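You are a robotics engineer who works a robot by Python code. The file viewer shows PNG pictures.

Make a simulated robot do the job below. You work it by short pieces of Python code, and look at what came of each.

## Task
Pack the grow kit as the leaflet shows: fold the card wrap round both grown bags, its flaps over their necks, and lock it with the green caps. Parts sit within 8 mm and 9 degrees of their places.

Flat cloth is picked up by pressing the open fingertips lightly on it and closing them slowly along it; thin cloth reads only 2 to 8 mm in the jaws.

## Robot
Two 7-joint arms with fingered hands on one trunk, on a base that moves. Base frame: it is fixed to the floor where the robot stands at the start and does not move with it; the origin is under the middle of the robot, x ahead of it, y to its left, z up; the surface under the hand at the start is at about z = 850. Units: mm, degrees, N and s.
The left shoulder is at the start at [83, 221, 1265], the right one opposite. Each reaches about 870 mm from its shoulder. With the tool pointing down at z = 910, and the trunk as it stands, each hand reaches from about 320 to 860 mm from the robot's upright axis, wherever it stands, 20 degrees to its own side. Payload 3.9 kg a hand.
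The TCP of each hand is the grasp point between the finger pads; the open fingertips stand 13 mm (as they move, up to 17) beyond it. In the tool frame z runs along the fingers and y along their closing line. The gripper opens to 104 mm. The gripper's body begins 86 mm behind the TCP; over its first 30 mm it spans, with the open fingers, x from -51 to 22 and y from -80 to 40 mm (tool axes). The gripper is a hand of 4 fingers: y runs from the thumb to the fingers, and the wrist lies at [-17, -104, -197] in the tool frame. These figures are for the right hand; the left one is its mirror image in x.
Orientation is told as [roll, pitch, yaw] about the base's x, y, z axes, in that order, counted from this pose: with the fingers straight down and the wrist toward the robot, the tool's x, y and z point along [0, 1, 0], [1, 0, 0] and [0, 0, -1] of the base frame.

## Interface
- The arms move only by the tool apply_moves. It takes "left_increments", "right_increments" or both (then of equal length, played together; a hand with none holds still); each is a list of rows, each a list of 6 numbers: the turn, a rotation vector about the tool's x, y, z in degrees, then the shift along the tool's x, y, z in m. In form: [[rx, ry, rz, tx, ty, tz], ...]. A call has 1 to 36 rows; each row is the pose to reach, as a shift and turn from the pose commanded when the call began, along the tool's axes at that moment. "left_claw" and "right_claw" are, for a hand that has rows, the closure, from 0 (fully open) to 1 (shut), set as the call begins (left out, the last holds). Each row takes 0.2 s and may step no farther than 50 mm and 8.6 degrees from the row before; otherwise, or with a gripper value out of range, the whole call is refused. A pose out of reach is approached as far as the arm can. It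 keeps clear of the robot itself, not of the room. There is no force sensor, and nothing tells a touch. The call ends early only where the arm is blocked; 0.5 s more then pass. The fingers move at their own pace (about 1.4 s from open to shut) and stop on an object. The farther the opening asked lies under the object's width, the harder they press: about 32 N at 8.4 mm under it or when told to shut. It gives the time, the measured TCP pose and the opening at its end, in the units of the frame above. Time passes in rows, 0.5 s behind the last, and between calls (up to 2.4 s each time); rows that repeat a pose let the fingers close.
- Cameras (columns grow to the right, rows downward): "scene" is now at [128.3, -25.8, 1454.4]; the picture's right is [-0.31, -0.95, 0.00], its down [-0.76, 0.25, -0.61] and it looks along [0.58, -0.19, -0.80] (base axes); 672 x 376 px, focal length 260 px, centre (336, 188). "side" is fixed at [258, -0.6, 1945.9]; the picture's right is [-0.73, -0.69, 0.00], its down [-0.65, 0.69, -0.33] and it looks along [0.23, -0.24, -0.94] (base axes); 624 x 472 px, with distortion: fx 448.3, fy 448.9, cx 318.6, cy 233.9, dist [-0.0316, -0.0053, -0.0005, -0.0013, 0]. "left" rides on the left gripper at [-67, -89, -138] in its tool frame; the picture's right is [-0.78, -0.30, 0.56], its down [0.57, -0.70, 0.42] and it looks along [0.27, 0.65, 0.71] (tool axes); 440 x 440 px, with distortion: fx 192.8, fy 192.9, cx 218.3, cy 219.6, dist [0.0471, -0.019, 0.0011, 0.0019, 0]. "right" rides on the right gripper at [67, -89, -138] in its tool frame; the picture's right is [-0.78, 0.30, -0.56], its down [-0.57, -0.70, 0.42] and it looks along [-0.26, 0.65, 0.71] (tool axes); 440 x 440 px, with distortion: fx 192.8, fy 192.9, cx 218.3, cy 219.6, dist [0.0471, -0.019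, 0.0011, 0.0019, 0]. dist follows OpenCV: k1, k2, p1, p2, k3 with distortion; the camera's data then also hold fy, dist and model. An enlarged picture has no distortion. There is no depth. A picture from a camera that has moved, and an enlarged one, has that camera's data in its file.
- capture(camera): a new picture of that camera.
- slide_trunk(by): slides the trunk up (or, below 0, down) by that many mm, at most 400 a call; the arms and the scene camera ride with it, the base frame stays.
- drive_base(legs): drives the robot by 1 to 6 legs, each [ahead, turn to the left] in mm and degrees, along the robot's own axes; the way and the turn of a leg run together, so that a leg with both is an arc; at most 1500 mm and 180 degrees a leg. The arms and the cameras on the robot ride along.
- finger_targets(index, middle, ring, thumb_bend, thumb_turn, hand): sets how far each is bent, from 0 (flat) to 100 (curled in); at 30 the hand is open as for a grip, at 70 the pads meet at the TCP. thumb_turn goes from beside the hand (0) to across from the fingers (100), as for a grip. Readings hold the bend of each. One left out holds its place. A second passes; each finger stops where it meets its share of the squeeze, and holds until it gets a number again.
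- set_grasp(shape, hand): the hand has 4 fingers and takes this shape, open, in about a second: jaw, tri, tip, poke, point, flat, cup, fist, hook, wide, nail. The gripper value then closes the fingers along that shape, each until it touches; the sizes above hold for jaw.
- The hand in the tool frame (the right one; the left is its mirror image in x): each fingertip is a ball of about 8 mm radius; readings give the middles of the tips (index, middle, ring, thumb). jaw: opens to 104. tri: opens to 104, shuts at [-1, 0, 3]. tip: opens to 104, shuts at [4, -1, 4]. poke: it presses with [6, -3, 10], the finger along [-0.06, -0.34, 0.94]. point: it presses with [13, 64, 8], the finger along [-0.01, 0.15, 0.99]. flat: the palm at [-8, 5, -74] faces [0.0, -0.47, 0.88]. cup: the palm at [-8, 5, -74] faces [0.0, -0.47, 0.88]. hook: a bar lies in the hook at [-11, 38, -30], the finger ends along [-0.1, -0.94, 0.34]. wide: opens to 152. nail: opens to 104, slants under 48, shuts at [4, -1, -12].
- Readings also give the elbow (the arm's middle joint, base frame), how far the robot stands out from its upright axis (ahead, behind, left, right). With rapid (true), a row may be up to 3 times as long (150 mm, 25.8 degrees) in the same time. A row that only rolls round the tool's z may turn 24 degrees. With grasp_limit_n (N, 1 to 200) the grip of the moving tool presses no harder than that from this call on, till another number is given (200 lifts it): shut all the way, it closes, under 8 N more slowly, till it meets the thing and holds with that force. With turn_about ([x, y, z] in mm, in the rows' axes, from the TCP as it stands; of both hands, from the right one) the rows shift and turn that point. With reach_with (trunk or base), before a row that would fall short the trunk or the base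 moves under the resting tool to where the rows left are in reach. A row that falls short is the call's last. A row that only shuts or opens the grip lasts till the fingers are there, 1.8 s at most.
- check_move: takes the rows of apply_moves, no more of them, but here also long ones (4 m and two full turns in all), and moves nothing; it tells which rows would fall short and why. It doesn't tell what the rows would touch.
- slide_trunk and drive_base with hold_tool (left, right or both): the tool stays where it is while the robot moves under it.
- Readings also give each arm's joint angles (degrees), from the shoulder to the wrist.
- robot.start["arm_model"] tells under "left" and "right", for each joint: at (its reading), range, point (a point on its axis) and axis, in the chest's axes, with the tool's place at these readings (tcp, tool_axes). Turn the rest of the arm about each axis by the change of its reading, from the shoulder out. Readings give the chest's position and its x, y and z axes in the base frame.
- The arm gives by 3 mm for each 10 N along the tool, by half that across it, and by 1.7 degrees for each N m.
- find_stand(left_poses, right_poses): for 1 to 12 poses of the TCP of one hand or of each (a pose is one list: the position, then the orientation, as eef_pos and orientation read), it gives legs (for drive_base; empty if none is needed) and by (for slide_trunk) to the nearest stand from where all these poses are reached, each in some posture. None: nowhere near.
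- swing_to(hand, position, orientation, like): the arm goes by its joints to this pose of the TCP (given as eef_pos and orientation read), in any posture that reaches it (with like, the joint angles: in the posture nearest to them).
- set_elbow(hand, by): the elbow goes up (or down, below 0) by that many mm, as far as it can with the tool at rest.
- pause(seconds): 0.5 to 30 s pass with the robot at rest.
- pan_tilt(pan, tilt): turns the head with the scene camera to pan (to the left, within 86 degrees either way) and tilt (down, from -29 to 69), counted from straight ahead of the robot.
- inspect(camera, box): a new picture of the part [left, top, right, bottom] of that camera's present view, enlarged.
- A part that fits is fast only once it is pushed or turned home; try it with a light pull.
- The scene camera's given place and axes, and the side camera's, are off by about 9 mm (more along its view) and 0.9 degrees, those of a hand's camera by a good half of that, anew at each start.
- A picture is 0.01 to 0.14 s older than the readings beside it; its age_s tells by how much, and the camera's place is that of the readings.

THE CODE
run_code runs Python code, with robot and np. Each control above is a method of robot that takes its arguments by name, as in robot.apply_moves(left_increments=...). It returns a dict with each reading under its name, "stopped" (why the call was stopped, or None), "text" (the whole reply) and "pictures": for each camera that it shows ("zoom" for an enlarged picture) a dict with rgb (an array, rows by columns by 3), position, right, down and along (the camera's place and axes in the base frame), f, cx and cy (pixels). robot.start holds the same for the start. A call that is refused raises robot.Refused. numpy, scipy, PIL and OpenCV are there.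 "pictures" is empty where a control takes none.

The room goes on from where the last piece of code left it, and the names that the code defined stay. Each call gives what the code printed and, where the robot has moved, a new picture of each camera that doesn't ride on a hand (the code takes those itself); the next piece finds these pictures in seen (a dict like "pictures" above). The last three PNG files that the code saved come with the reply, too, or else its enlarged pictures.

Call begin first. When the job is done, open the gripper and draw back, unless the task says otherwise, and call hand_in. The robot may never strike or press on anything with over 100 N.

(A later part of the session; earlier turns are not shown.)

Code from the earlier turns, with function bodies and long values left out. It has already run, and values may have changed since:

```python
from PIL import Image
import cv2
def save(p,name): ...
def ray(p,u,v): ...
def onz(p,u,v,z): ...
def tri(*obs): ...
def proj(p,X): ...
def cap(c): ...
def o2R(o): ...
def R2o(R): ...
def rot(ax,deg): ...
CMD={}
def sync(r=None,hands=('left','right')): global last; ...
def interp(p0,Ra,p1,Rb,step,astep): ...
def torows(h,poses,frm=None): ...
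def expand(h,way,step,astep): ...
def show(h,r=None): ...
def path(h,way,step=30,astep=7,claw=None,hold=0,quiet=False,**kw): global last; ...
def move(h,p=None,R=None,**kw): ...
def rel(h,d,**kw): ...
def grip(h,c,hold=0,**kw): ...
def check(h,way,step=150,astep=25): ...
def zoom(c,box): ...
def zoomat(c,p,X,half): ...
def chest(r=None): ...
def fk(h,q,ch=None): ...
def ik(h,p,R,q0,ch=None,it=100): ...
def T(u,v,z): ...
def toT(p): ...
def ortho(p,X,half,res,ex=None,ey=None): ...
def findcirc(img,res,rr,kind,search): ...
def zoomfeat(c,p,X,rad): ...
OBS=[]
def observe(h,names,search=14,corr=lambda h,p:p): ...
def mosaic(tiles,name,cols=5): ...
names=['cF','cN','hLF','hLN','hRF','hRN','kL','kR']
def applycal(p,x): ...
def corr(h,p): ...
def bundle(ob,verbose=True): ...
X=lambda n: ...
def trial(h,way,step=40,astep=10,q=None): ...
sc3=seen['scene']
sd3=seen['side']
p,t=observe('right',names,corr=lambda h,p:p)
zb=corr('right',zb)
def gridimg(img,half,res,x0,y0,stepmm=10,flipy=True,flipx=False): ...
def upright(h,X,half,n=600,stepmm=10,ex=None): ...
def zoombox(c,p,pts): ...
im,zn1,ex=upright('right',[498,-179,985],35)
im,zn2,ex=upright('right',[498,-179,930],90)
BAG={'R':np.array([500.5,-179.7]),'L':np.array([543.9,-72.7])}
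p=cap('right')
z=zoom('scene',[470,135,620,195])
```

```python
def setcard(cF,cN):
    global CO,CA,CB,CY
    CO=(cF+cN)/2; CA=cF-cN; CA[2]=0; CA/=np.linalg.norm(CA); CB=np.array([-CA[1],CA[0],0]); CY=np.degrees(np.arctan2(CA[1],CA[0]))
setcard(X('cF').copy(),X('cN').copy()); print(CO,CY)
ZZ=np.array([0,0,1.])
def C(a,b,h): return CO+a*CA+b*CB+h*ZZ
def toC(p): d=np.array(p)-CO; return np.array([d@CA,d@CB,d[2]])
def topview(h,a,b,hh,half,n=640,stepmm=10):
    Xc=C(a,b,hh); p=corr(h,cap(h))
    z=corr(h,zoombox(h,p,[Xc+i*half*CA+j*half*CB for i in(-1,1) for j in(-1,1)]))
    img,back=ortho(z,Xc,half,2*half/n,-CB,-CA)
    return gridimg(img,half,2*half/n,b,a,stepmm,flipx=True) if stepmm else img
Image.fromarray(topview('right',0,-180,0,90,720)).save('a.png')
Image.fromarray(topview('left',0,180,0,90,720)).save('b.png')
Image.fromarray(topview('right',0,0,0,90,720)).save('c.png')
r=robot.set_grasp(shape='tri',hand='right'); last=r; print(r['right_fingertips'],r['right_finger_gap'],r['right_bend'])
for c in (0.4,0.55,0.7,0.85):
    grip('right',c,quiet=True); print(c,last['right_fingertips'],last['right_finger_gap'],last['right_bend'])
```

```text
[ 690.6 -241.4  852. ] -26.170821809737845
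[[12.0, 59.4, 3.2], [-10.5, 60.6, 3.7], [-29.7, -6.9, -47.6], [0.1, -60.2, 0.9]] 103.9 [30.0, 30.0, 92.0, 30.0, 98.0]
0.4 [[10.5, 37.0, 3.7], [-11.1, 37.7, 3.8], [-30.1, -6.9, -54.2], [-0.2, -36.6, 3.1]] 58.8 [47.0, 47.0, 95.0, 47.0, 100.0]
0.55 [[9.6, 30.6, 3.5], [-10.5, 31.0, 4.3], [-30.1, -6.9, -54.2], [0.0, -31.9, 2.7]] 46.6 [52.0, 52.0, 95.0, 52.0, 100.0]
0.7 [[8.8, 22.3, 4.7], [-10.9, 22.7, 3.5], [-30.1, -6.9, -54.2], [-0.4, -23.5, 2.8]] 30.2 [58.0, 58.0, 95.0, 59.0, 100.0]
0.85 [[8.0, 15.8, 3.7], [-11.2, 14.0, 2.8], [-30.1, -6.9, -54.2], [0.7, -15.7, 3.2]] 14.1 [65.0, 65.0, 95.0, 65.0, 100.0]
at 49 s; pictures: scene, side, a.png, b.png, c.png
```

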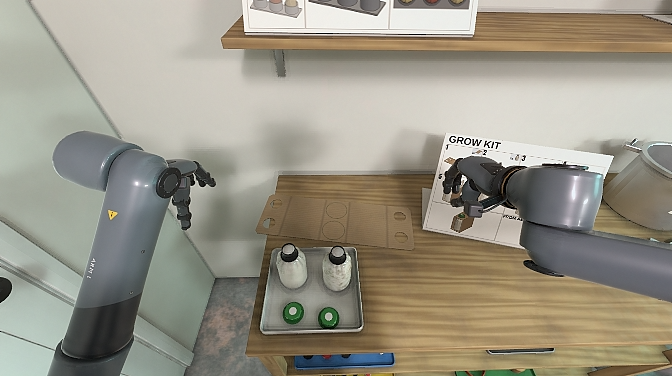

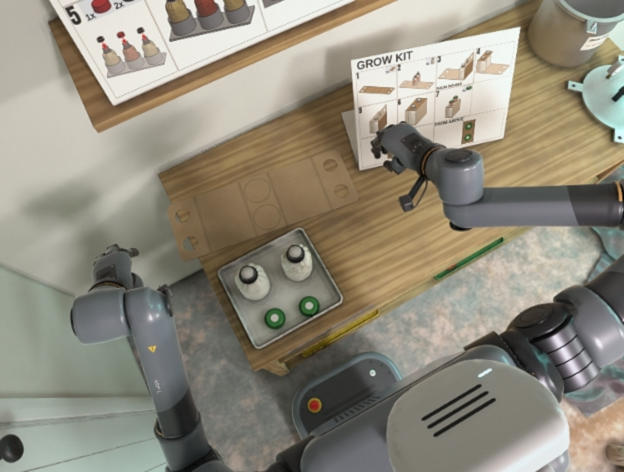

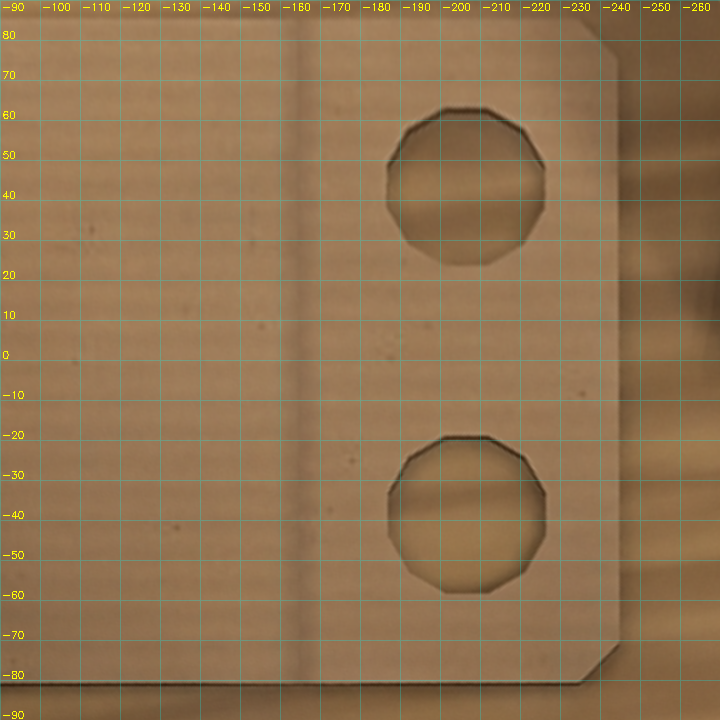

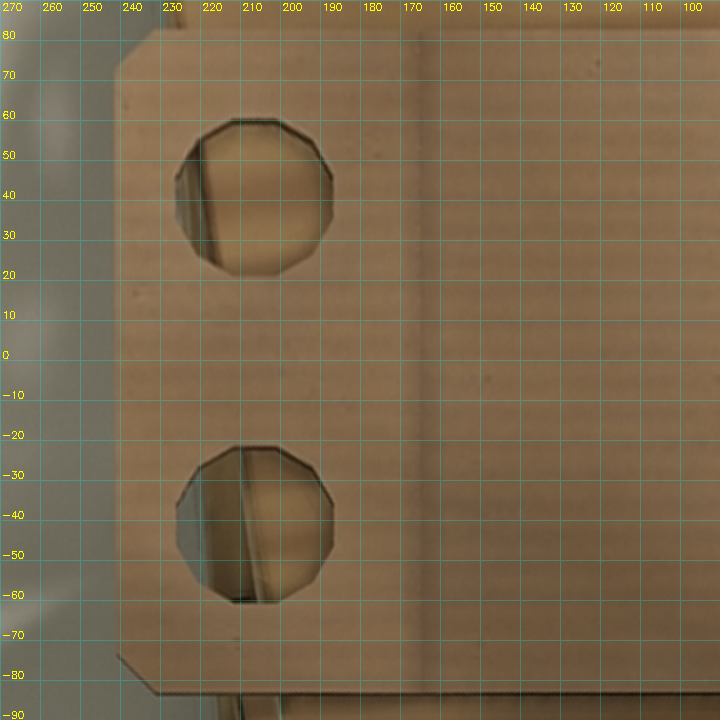

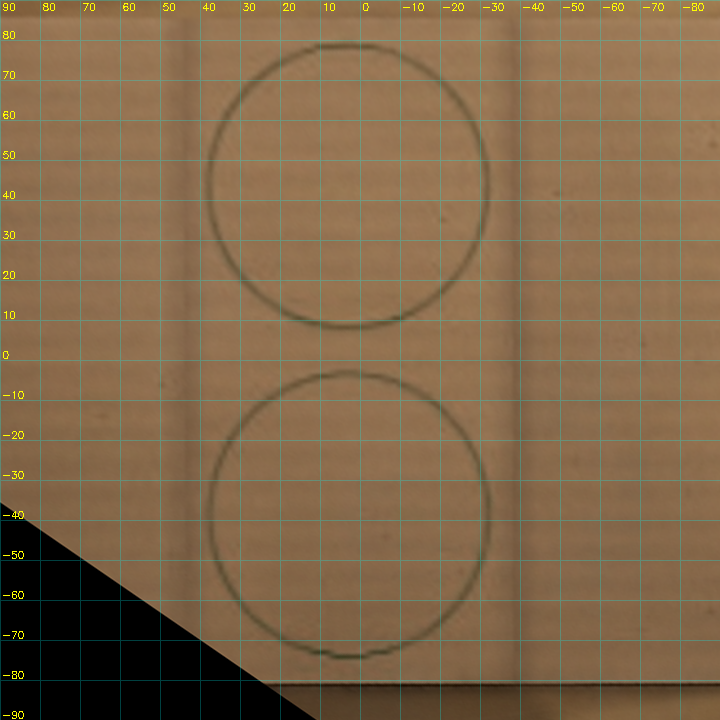

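```python
def ringfit(h,X,r0,kind='dark',search=5,half=32,extra=()):
    X=np.array(X,float); p=corr(h,cap(h)); z=corr(h,zoomfeat(h,p,X,half)); res=half/200
    img,back=ortho(z,X,half,res,-CB,-CA)
    (cx,cy,r_),s=findcirc(img,res,(r0-.3,r0+.4),kind,search)
    Xo=back(cx,cy); im=img.copy()
    for t in np.linspace(0,6.28,24,endpoint=False): cv2.circle(im,(int(round(cx+r_*np.cos(t))),int(round(cy+r_*np.sin(t)))),1,(255,0,0),-1)
    cv2.drawMarker(im,(200,200),(0,255,0),0,14)
    print('ring',Xo,'C',toC(Xo),'r %.1f s %.1f'%(r_*res,s)); 
    return Xo,im,z
def intool(h,X,r=None):
    r=r or last; return o2R(r[h+'_orientation']).T@(np.array(X)-r[h+'_eef_pos'])
def goto(h,p,R=None,tol=0.6,n=2,**kw):
    p=np.array(p,float); ok=move(h,p,R,hold=1,quiet=True,**kw)
    for i in range(n):
        e=p-np.array(last[h+'_eef_pos'])
        if not ok or np.linalg.norm(e)<tol or np.linalg.norm(e)>6: break
        ok=move(h,CMD[h][0]+e,hold=1,quiet=True)
    show(h); print('  miss',np.array(last[h+'_eef_pos'])-p); return ok
Rg=o2R([0,0,5]); OFF=np.array([-0.7,0.6,0])
pb=np.r_[BAG['R'],987.5]-Rg@OFF
path('right',[([500,-300,1090],Rg),(pb+[0,0,70],Rg)],claw=0.3,quiet=True)
goto('right',pb+[0,0,30])
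Xo,im,z=ringfit('right',np.r_[BAG['R'],993],15.8); Image.fromarray(im).save('a.png'); save(cap('right'),'b.png')
```

```text
right t 54.4 pos [500.8, -177.8, 1017.5] ori [0.0, 0.4, 4.9] gap 72.0 err [-1.4 -0.8  1.8] J [44.7, 48.8, -69.8, 129.8, 24.0, -74.2, 66.4] elb [195.7, -485.7, 1194.2] stop None
  miss [1.  1.3 0. ]
ring [ 499.9 -178.9  993. ] C [-198.8  -28.   141. ] r 15.7 s 7.3
at 54 s; pictures: scene, side, a.png, b.png
```

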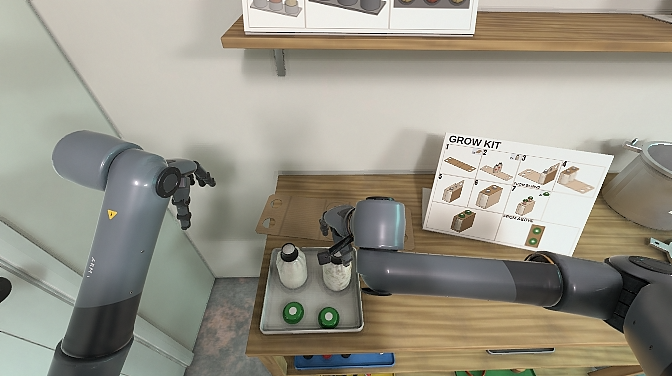

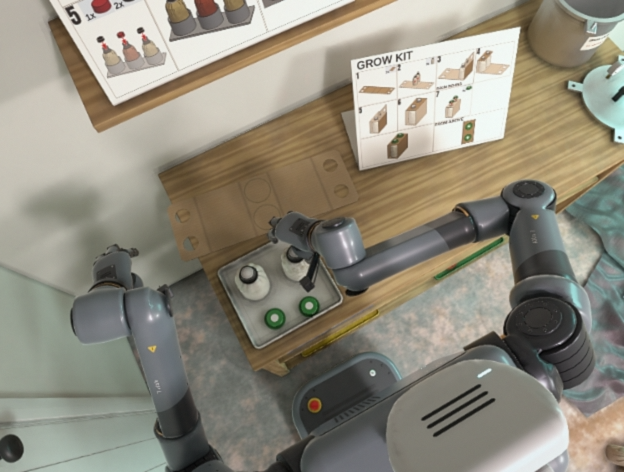

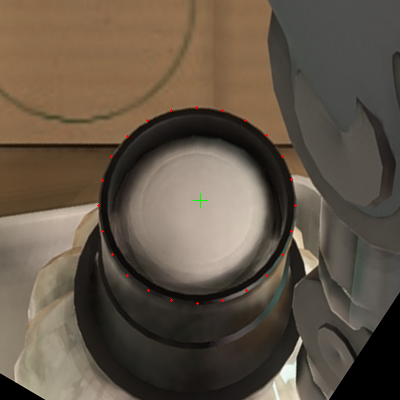

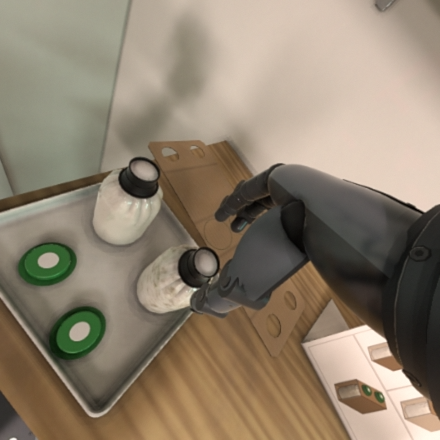

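```python
BAG['R']=np.array([500.1,-179.2])
pb=np.r_[BAG['R'],987.5]-Rg@OFF
goto('right',pb,step=10,n=1,tol=1)
grip('right',1.0,grasp_limit_n=22,hold=2); print(last['right_fingertips'])
zg=last['right_eef_pos'][2]
Xo,im1,z=ringfit('right',np.r_[BAG['R'],993],15.8); print('in tool',intool('right',Xo))
rel('right',[0,0,45],step=8,hold=2); print(last['right_fingertips'])
Xo,im2,z=ringfit('right',np.r_[BAG['R'],993+last['right_eef_pos'][2]-zg],15.8); print('in tool',intool('right',Xo))
mosaic([im1,im2],'a.png',2); save(cap('right'),'b.png')
```

```text
right t 55.9 pos [499.4, -177.0, 988.2] ori [0.1, 0.3, 5.0] gap 72.0 err [-1.8  0.4  1.2] J [42.1, 47.7, -72.0, 127.0, 19.9, -71.4, 66.6] elb [189.7, -484.4, 1180.8] stop None
  miss [-0.   1.6  0.7]
right t 58.7 pos [499.5, -177.1, 988.0] ori [0.1, 0.3, 5.0] gap 20.2 err [-1.7  0.3  1. ] J [42.1, 47.8, -72.0, 127.0, 19.9, -71.3, 66.6] elb [189.7, -484.4, 1180.8] stop None
[[7.9, 16.4, 3.8], [-10.7, 16.9, 3.9], [-29.7, -7.3, -60.0], [-1.1, -21.4, 3.4]]
ring [ 498.  -180.3  993. ] C [-199.9  -30.1  141. ] r 15.9 s 3.4
in tool [-3.  -1.8 -5. ]
right t 60.4 pos [498.6, -178.0, 1032.1] ori [0.0, 0.3, 5.0] gap 19.1 err [-2.6 -0.6  0.1] J [45.0, 49.0, -67.7, 131.5, 26.0, -76.2, 65.7] elb [197.3, -484.2, 1196.4] stop None
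[[7.9, 16.4, 3.8], [-10.7, 16.9, 3.9], [-30.4, -5.1, -64.0], [0.2, -21.4, 3.4]]
ring [ 499.8 -179.4 1037.1] C [-198.7  -28.5  185.1] r 15.8 s 2.8
in tool [-1.5  1.  -5. ]
at 60 s; pictures: scene, side, a.png, b.png
```

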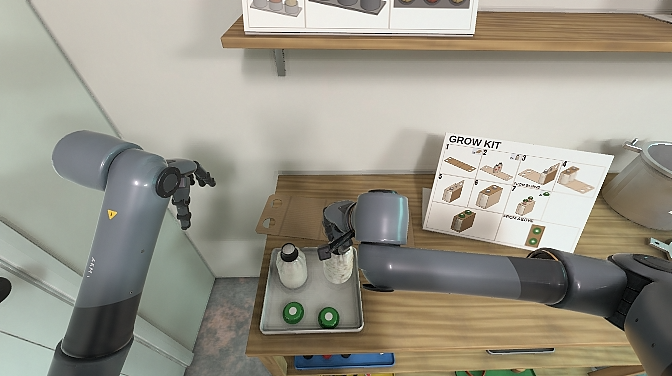

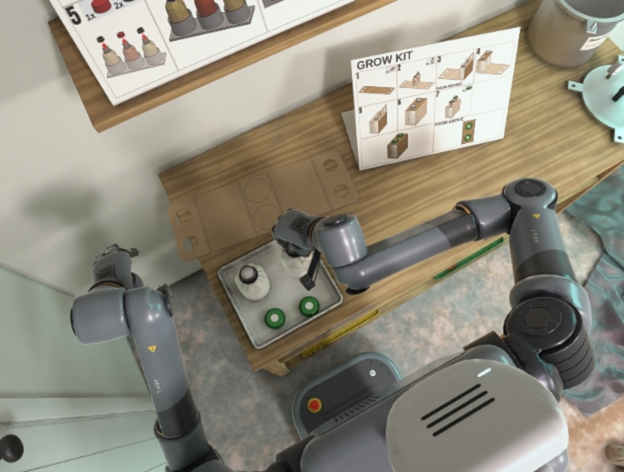

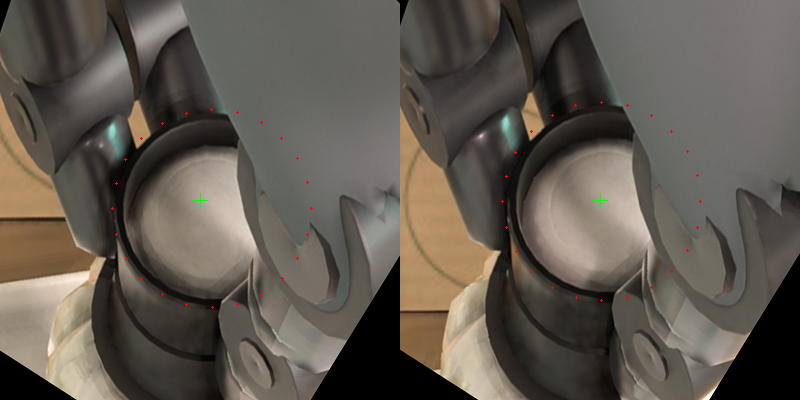

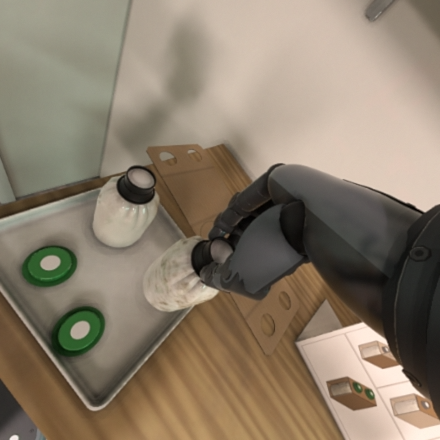

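```python
way=[([720,40,1040],o2R([0,-40,-85]))]
trial('left',way); print(check('left',way))
path('left',way,hold=2)
p=cap('left'); save(p,'a.png')
im,z,ex=upright('left',[499,-179,1030],40); Image.fromarray(im).save('b.png')
im,z,ex=upright('left',[499,-179,975],100); Image.fromarray(im).save('c.png')
```

```text
q [ 18.  34.  12.  83. 102. -80. -70.] e 0.0 0.0 elbT [ 256.  383. 1105.] wristT [ 597.  471. 1124.]
every row is in reach
left fingertips at the last pose, as now bent (base frame): [[713.0, -8.0, 1074.0], [736.0, -7.0, 1074.0], [760.0, -2.0, 1077.0], [717.0, 86.0, 999.0]]
left t 63.5 pos [721.6, 39.9, 1038.1] ori [-0.2, -39.9, -84.8] gap 103.8 err [ 1.6 -0.1 -1.9] J [20.0, 25.1, 20.0, 82.7, 92.3, -87.3, -68.9] elb [369.1, 237.4, 1087.7] stop None
at 63 s; pictures: scene, side, a.png, b.png, c.png
```

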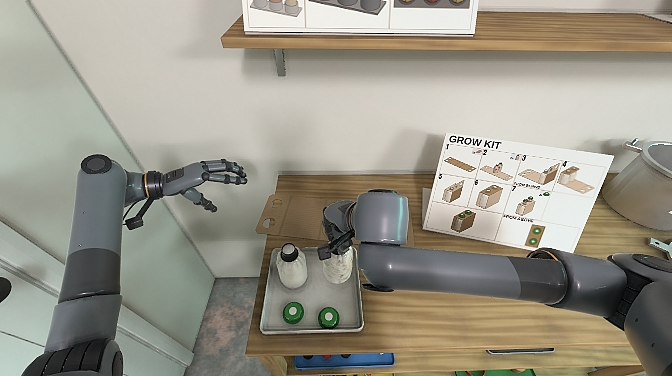

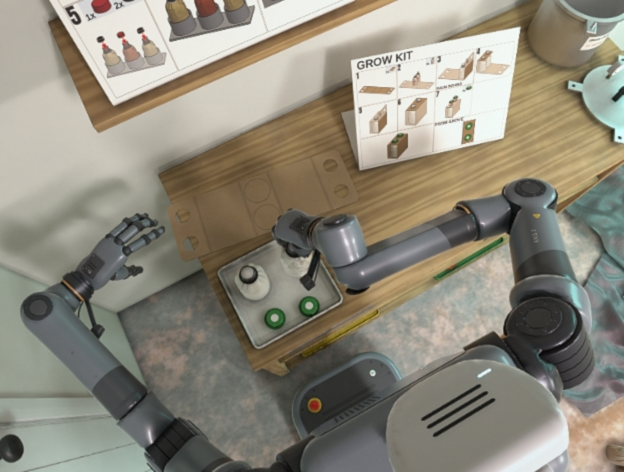

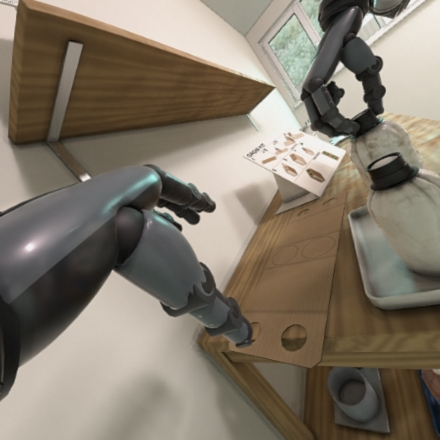

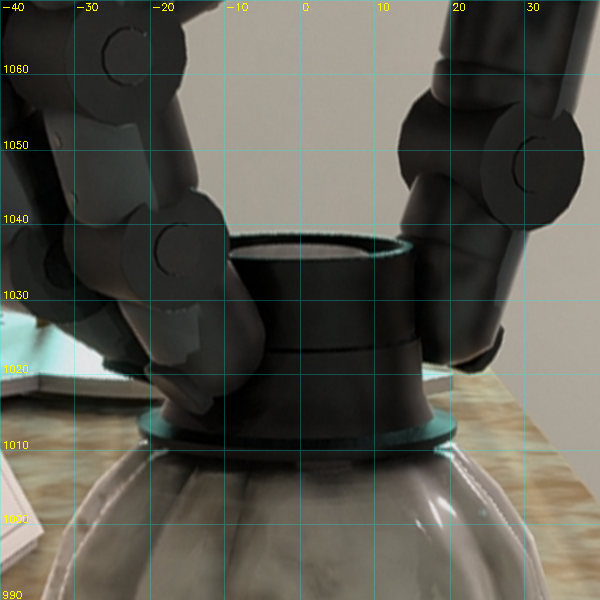

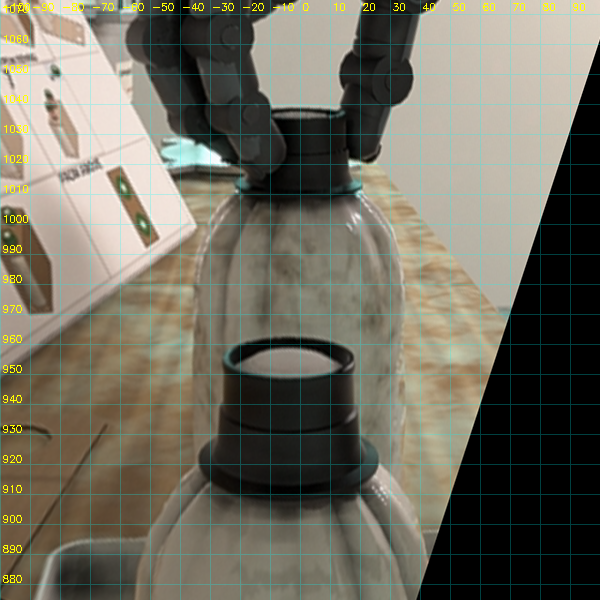

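```python
OFFB=np.array([-1.0,0.0,0])
tgt=np.r_[X('cF')[:2],987.0]-Rg@OFFB
move('right',tgt+[0,0,45],step=15,quiet=True)
goto('right',tgt+[0,0,9],step=8,tol=1,n=1)
im,z,ex=upright('left',np.r_[X('cF')[:2],930],90); Image.fromarray(im).save('a.png'); print(ex)
im,z,ex=upright('scene',np.r_[X('cF')[:2],930],90); Image.fromarray(im).save('b.png'); print(ex)
Image.fromarray(topview('right',20,0,0,70,700)).save('c.png')
```

```text
right t 70.4 pos [724.9, -257.9, 996.5] ori [0.1, 0.3, 5.0] gap 18.7 err [-2.3 -0.1 -0.8] J [61.7, 29.9, -66.2, 75.2, 46.5, -53.1, 39.1] elb [299.4, -411.0, 1217.1] stop None
  miss [-2.3  0.5  0.5]
[-1.  -0.2  0. ]
[-0.3 -0.9  0. ]
at 70 s; pictures: scene, side, a.png, b.png, c.png
```

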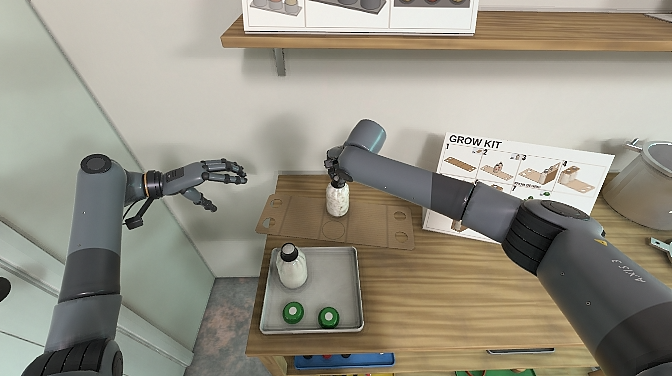

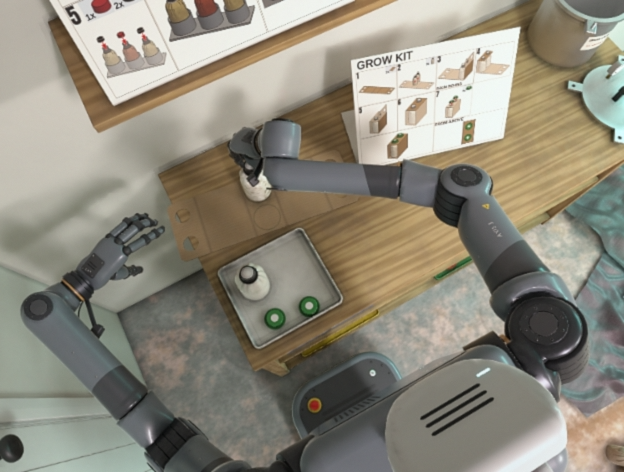

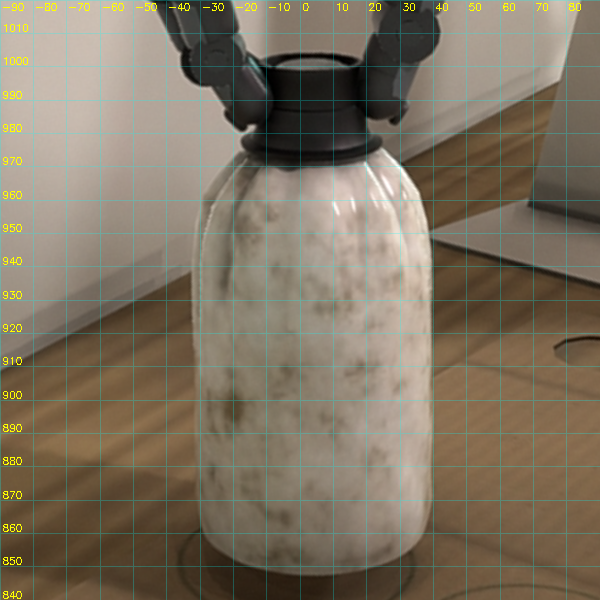

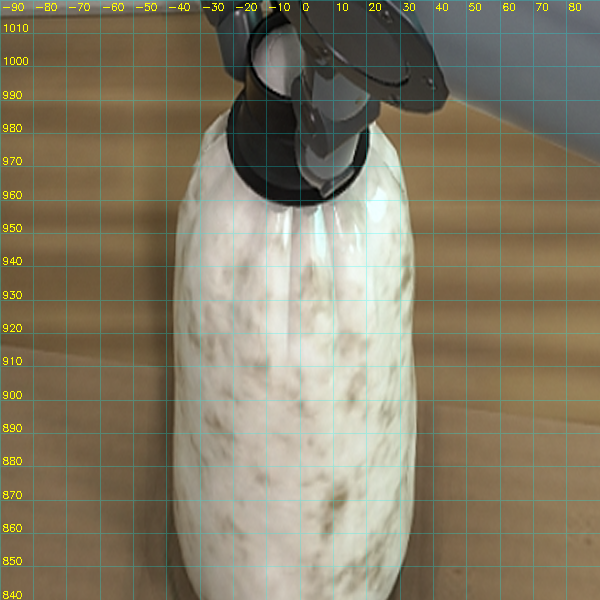

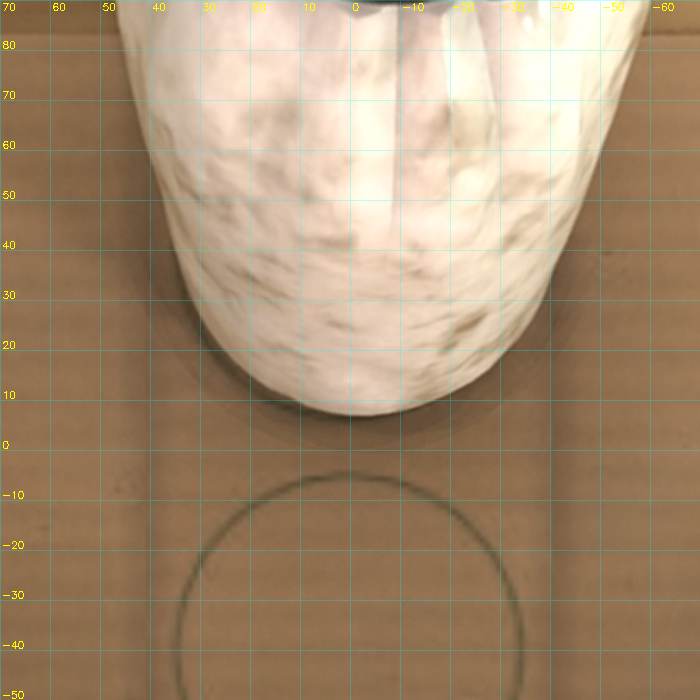

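```python
rel('right',4.7*CA+0.7*CB+[0,0,-5],step=4,hold=2)
im,z,ex=upright('left',np.r_[X('cF')[:2],920],90); Image.fromarray(im).save('a.png'); print(ex)
Image.fromarray(topview('right',20,0,0,70,700)).save('c.png')
```

```text
right t 71.3 pos [730.2, -258.6, 992.6] ori [0.0, 0.3, 5.0] gap 18.7 err [-1.6  0.6  0.3] J [62.0, 28.8, -66.4, 73.0, 46.9, -52.2, 38.3] elb [300.5, -409.2, 1218.6] stop None
[-1.  -0.2  0. ]
at 71 s; pictures: scene, side, a.png, c.png
```

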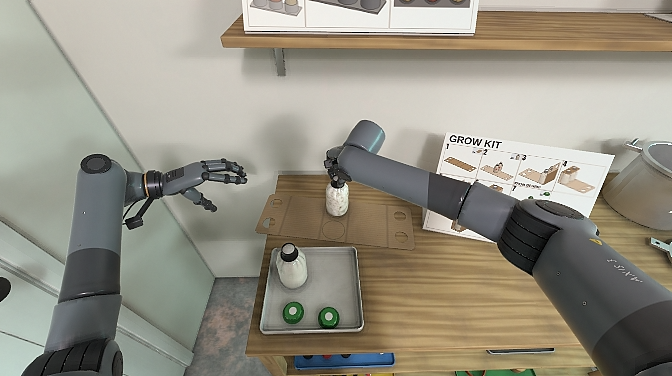

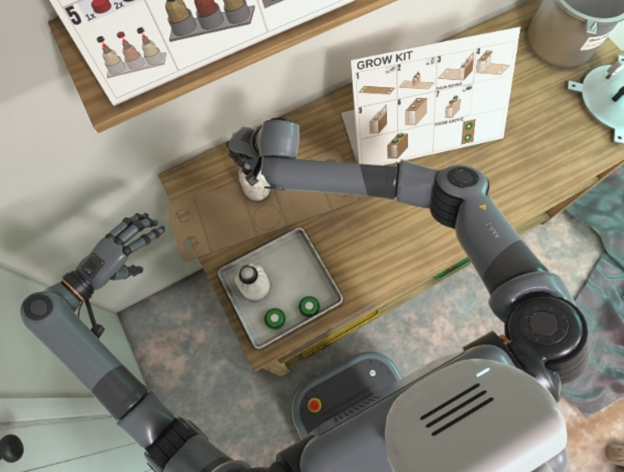

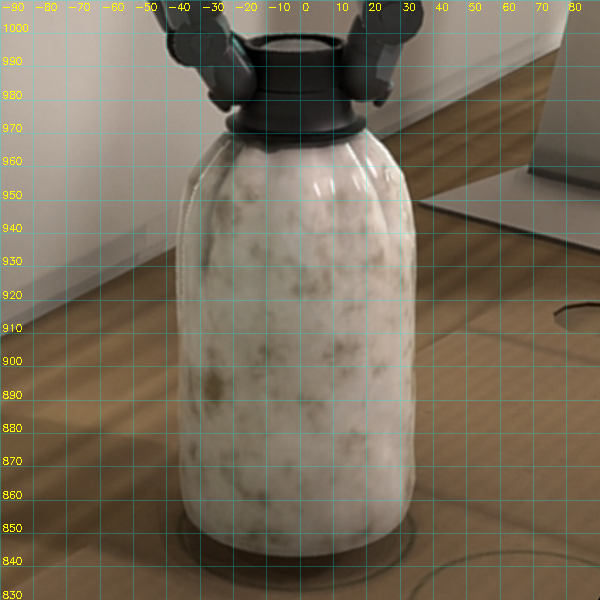

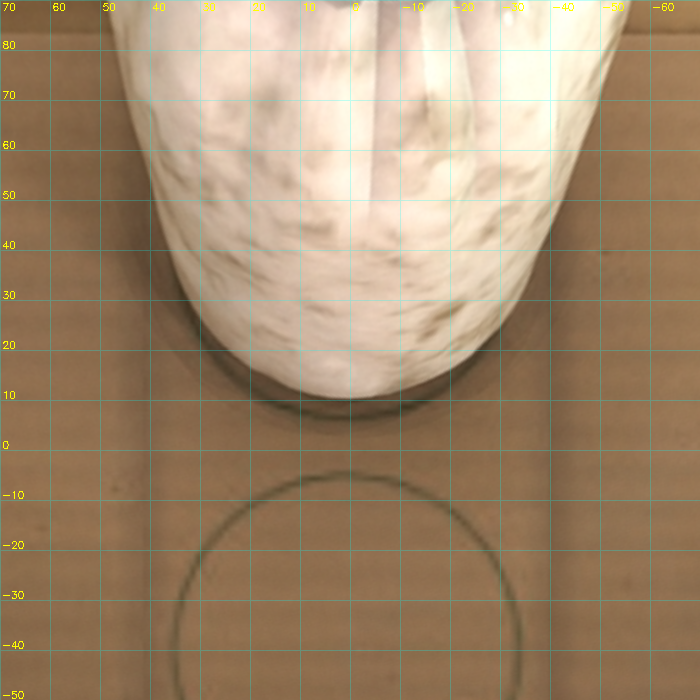

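```python
rel('right',[0,0,-6.5],step=2,hold=2)
im1,z,ex=upright('left',np.r_[X('cF')[:2],920],90)
grip('right',0.62,hold=2); grip('right',0.45,hold=1,quiet=True)
rel('right',[0,0,35],step=10,hold=2)
im2,z,ex=upright('left',np.r_[X('cF')[:2],920],90); mosaic([im1,im2],'a.png',2)
Xo,im,z=ringfit('right',np.r_[X('cF')[:2],992],15.8); Image.fromarray(im).save('b.png')
Image.fromarray(topview('right',20,0,0,70,700)).save('c.png')
```

```text
right t 72.6 pos [729.1, -258.3, 986.1] ori [0.1, 0.3, 5.0] gap 18.7 err [-2.7  0.9  0.3] J [61.6, 28.4, -66.6, 72.3, 46.5, -51.6, 38.2] elb [299.1, -407.5, 1215.6] stop None
right t 74.2 pos [730.8, -259.2, 987.3] ori [0.0, 0.3, 5.0] gap 38.7 err [-1.   0.   1.5] J [61.6, 28.4, -66.6, 72.3, 46.5, -51.6, 38.2] elb [299.1, -407.5, 1215.6] stop None
right t 76.6 pos [731.1, -259.7, 1020.6] ori [0.0, 0.3, 5.0] gap 56.2 err [-0.7 -0.5 -0.2] J [63.9, 30.6, -65.7, 75.7, 48.8, -54.7, 38.5] elb [302.1, -415.3, 1234.1] stop None
ring [ 728.  -259.6  992. ] C [ 41.5   0.2 140. ] r 15.4 s 6.3
at 77 s; pictures: scene, side, a.png, b.png, c.png
```

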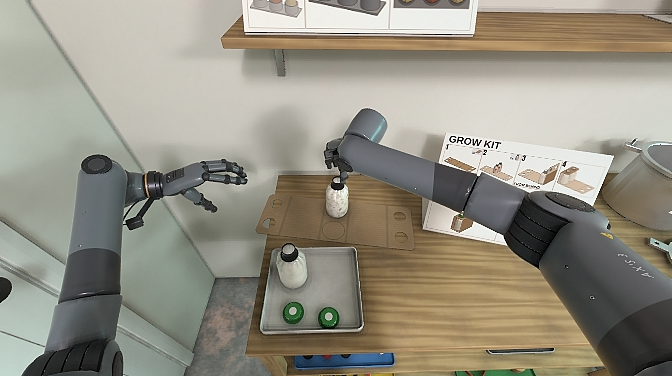

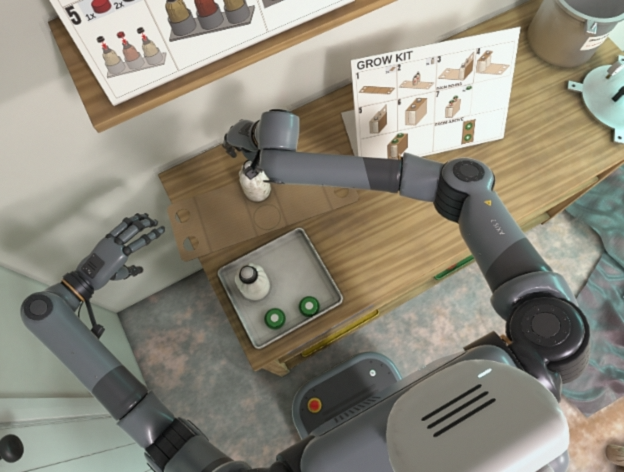

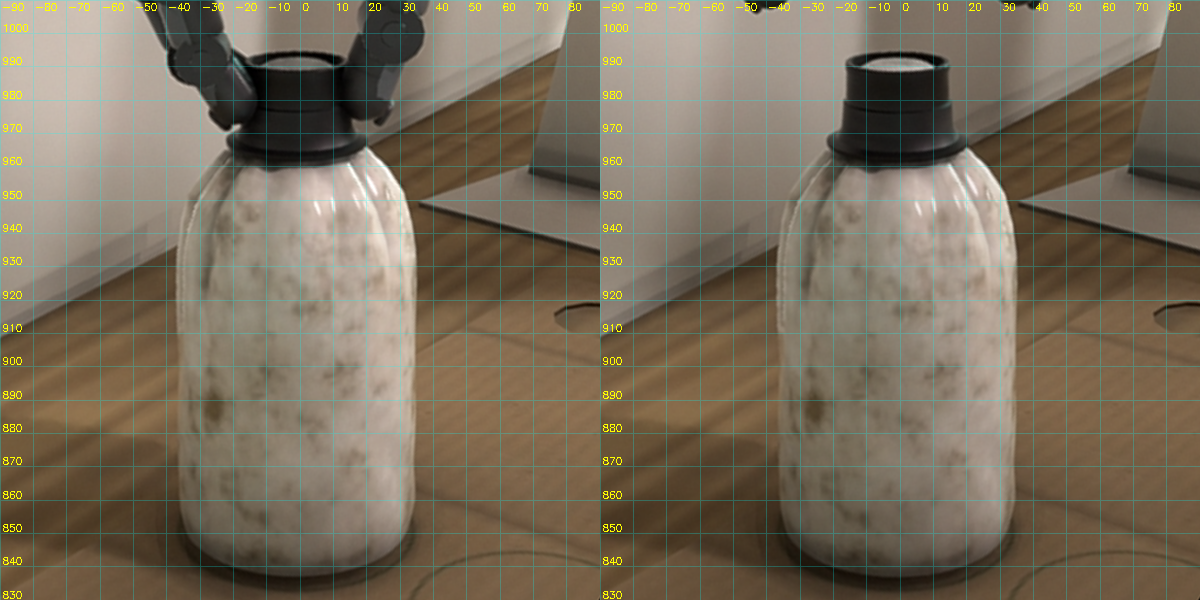

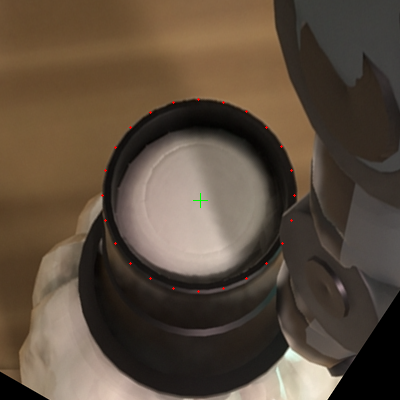

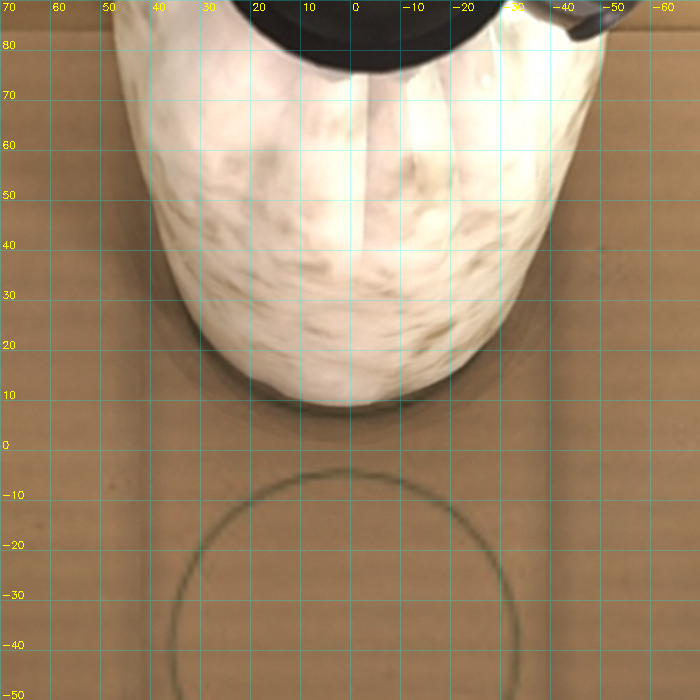

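```python
Rg=o2R([0,0,12]); OFF=np.array([-1.0,-1.0,0])
pb=np.r_[BAG['L'],987.5]-Rg@OFF
path('right',[(CMD['right'][0]+[0,0,20],None),(pb+[0,0,55],Rg)],claw=0.35,step=20,quiet=True)
goto('right',pb+[0,0,30],tol=1,n=1,step=10)
Xo,im,z=ringfit('right',np.r_[BAG['L'],993],15.8); Image.fromarray(im).save('a.png')
im,z,ex=upright('left',np.r_[BAG['L'],995],45); Image.fromarray(im).save('b.png'); print(ex)
```

```text
right t 81.6 pos [543.7, -71.5, 1018.0] ori [0.2, 0.3, 11.9] gap 68.1 err [-2.2  0.1  0.6] J [54.5, 29.7, -74.5, 115.1, 26.3, -74.9, 65.5] elb [273.0, -413.5, 1184.3] stop None
  miss [-1.   0.   0.5]
ring [541.4 -73.  993. ] C [-208.2   85.4  141. ] r 15.6 s 7.6
[-0.9  0.3  0. ]
at 82 s; pictures: scene, side, a.png, b.png
```

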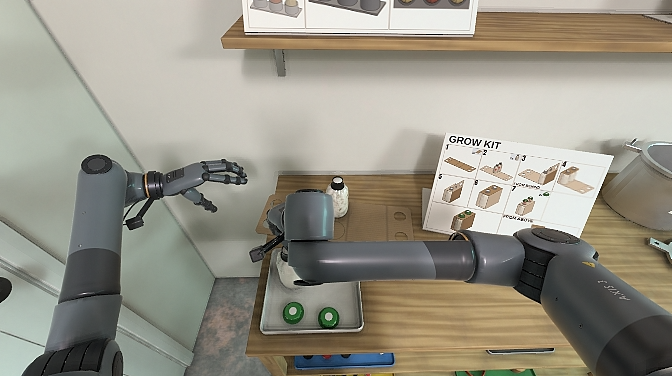

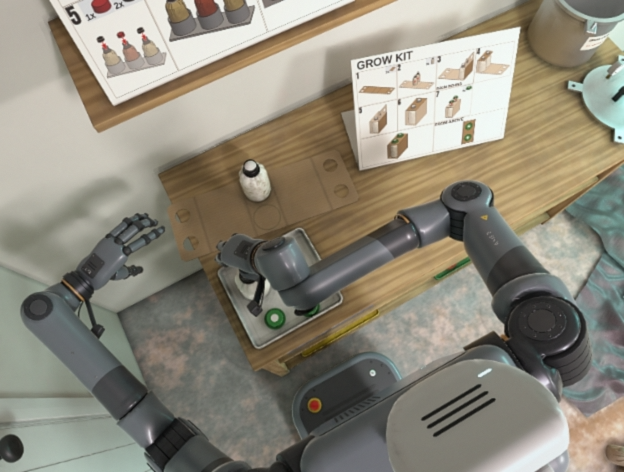

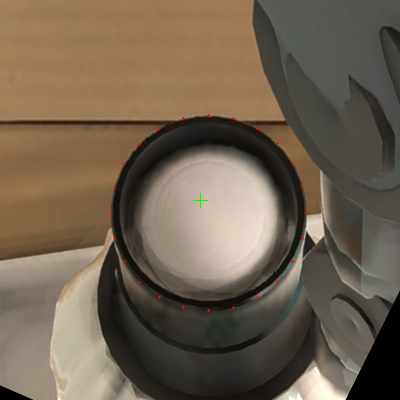

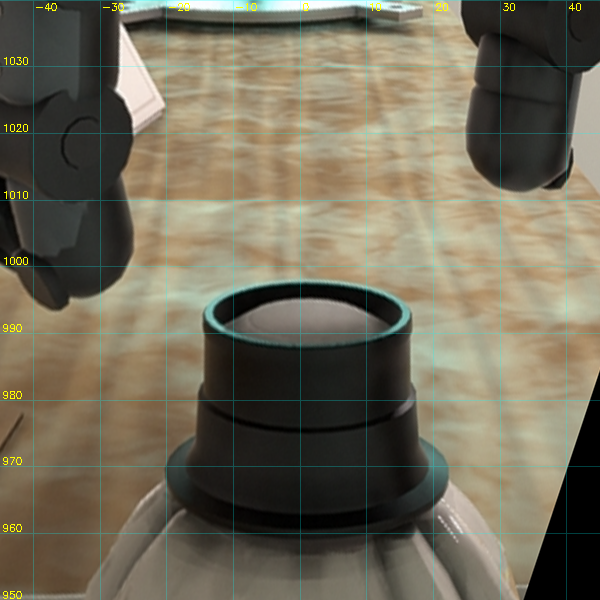

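```python
BAG['L']=np.array([542.3,-72.7])
pb=np.r_[BAG['L'],987.5]-Rg@OFF
goto('right',pb,step=10,n=1,tol=1)
grip('right',1.0,grasp_limit_n=22,hold=2); print(last['right_fingertips'])
rel('right',[0,0,45],step=8,hold=2)
if last['right_finger_gap']>14:
    tgt=np.r_[X('cN')[:2],987.0]-Rg@np.array([-1,-2.5,0])
    move('right',tgt+[0,0,45],step=12,quiet=True)
    goto('right',tgt+[0,0,6],step=8,tol=1,n=1)
    im,z,ex=upright('left',np.r_[X('cN')[:2],920],90); Image.fromarray(im).save('a.png'); print(ex)
    Image.fromarray(topview('right',-40,0,0,70,700)).save('c.png')
```

```text
right t 84.2 pos [543.6, -72.4, 988.4] ori [0.2, 0.3, 11.9] gap 68.1 err [-2.2 -0.6  1. ] J [52.9, 29.3, -77.5, 112.4, 23.1, -71.3, 66.5] elb [269.2, -411.6, 1173.2] stop None
  miss [ 0.5 -0.9  0.9]
right t 86.7 pos [543.1, -72.9, 986.8] ori [0.2, 0.3, 11.9] gap 20.4 err [-2.7 -1.1 -0.6] J [52.8, 29.5, -77.4, 112.5, 23.1, -71.3, 66.5] elb [269.2, -411.6, 1173.2] stop None
[[8.0, 16.8, 3.7], [-10.7, 14.7, 3.7], [-30.3, -6.5, -58.2], [0.6, -23.5, 3.7]]
right t 88.4 pos [544.3, -72.2, 1033.6] ori [0.2, 0.3, 11.9] gap 17.3 err [-1.5 -0.4  1.2] J [55.6, 30.2, -73.2, 116.5, 28.0, -76.3, 65.2] elb [274.2, -417.1, 1192.0] stop None
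right t 94.3 pos [657.5, -220.9, 995.9] ori [0.2, 0.3, 11.9] gap 17.2 err [-2.  -0.2  1. ] J [56.2, 37.9, -67.7, 94.7, 42.1, -55.1, 43.0] elb [261.0, -448.2, 1211.5] stop None
  miss [1.2 1.  2.9]
[-1. -0.  0.]
at 94 s; pictures: scene, side, a.png, c.png
```

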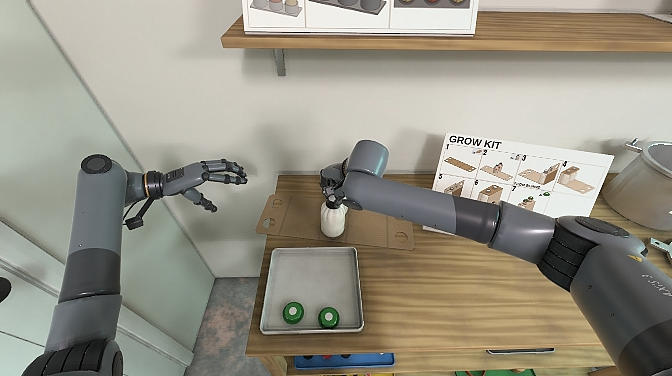

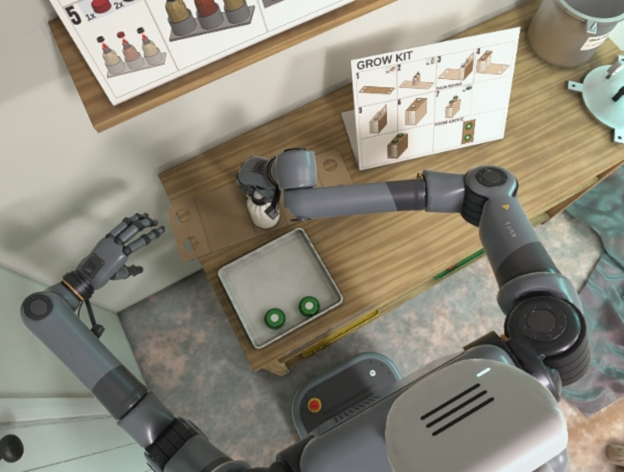

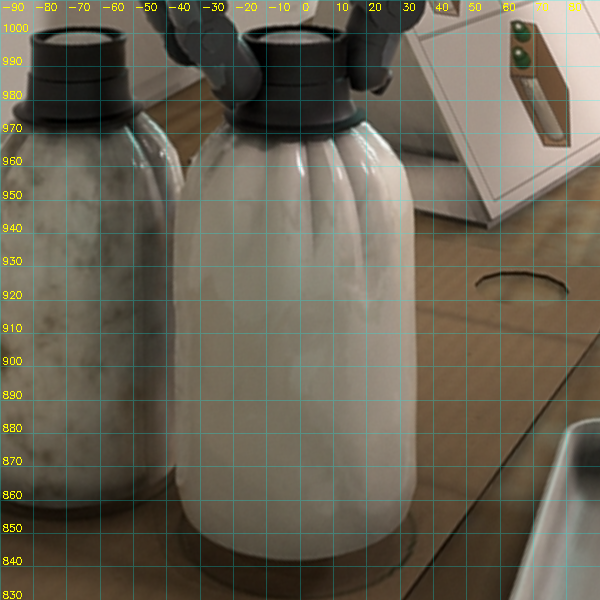

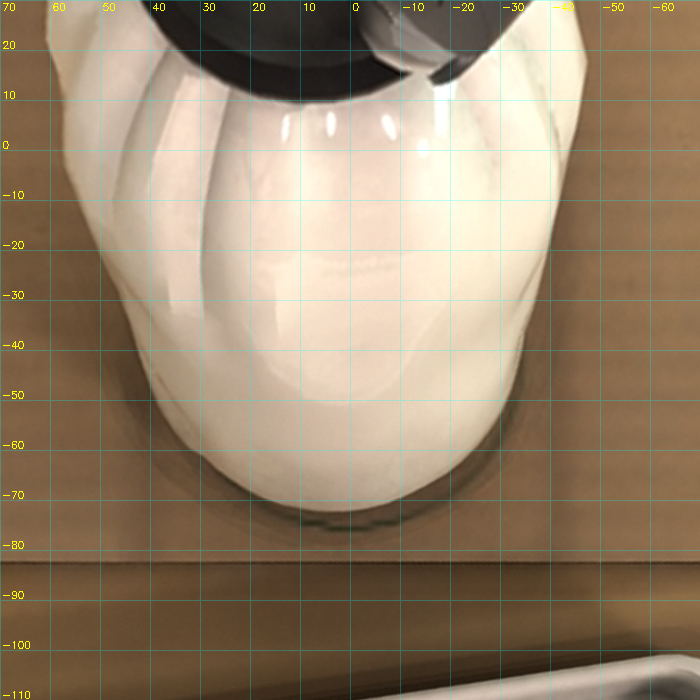

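```python
rel('right',0.4*CA-2*CB+[0,0,-4],step=2,hold=2)
rel('right',[0,0,-6],step=2,hold=2)
grip('right',0.62,hold=2); grip('right',0.48,hold=1,quiet=True)
rel('right',[0,0,35],step=10,hold=2)
im2,z,ex=upright('left',C(0,0,68),100); Image.fromarray(im2).save('a.png')
Xo,im,z=ringfit('right',np.r_[X('cN')[:2],992],15.8); Image.fromarray(im).save('b.png')
Image.fromarray(topview('right',-40,0,0,70,700)).save('c.png')
```

```text
right t 95.4 pos [656.9, -223.2, 990.6] ori [0.2, 0.3, 11.9] gap 17.2 err [-2.1 -0.5 -0.3] J [55.7, 38.0, -67.9, 94.6, 41.7, -54.6, 42.9] elb [258.7, -446.9, 1209.1] stop None
right t 96.5 pos [656.8, -222.8, 986.6] ori [0.2, 0.2, 11.9] gap 17.3 err [-2.2 -0.1  1.7] J [55.4, 37.6, -68.1, 93.9, 41.3, -54.1, 42.9] elb [260.5, -446.1, 1208.7] stop None
right t 98.3 pos [657.4, -223.1, 984.1] ori [0.2, 0.3, 11.9] gap 38.1 err [-1.6 -0.4 -0.8] J [55.4, 37.5, -68.1, 93.8, 41.2, -54.0, 42.9] elb [260.5, -446.1, 1208.7] stop None
right t 100.6 pos [657.5, -222.0, 1018.9] ori [0.2, 0.2, 11.9] gap 51.0 err [-1.5  0.7 -1. ] J [58.2, 39.6, -66.8, 97.0, 44.6, -57.0, 43.0] elb [267.4, -455.6, 1226.7] stop None
ring [ 653.6 -222.6  992. ] C [-41.5   0.6 140. ] r 15.4 s 6.0
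at 101 s; pictures: scene, side, a.png, b.png, c.png
```

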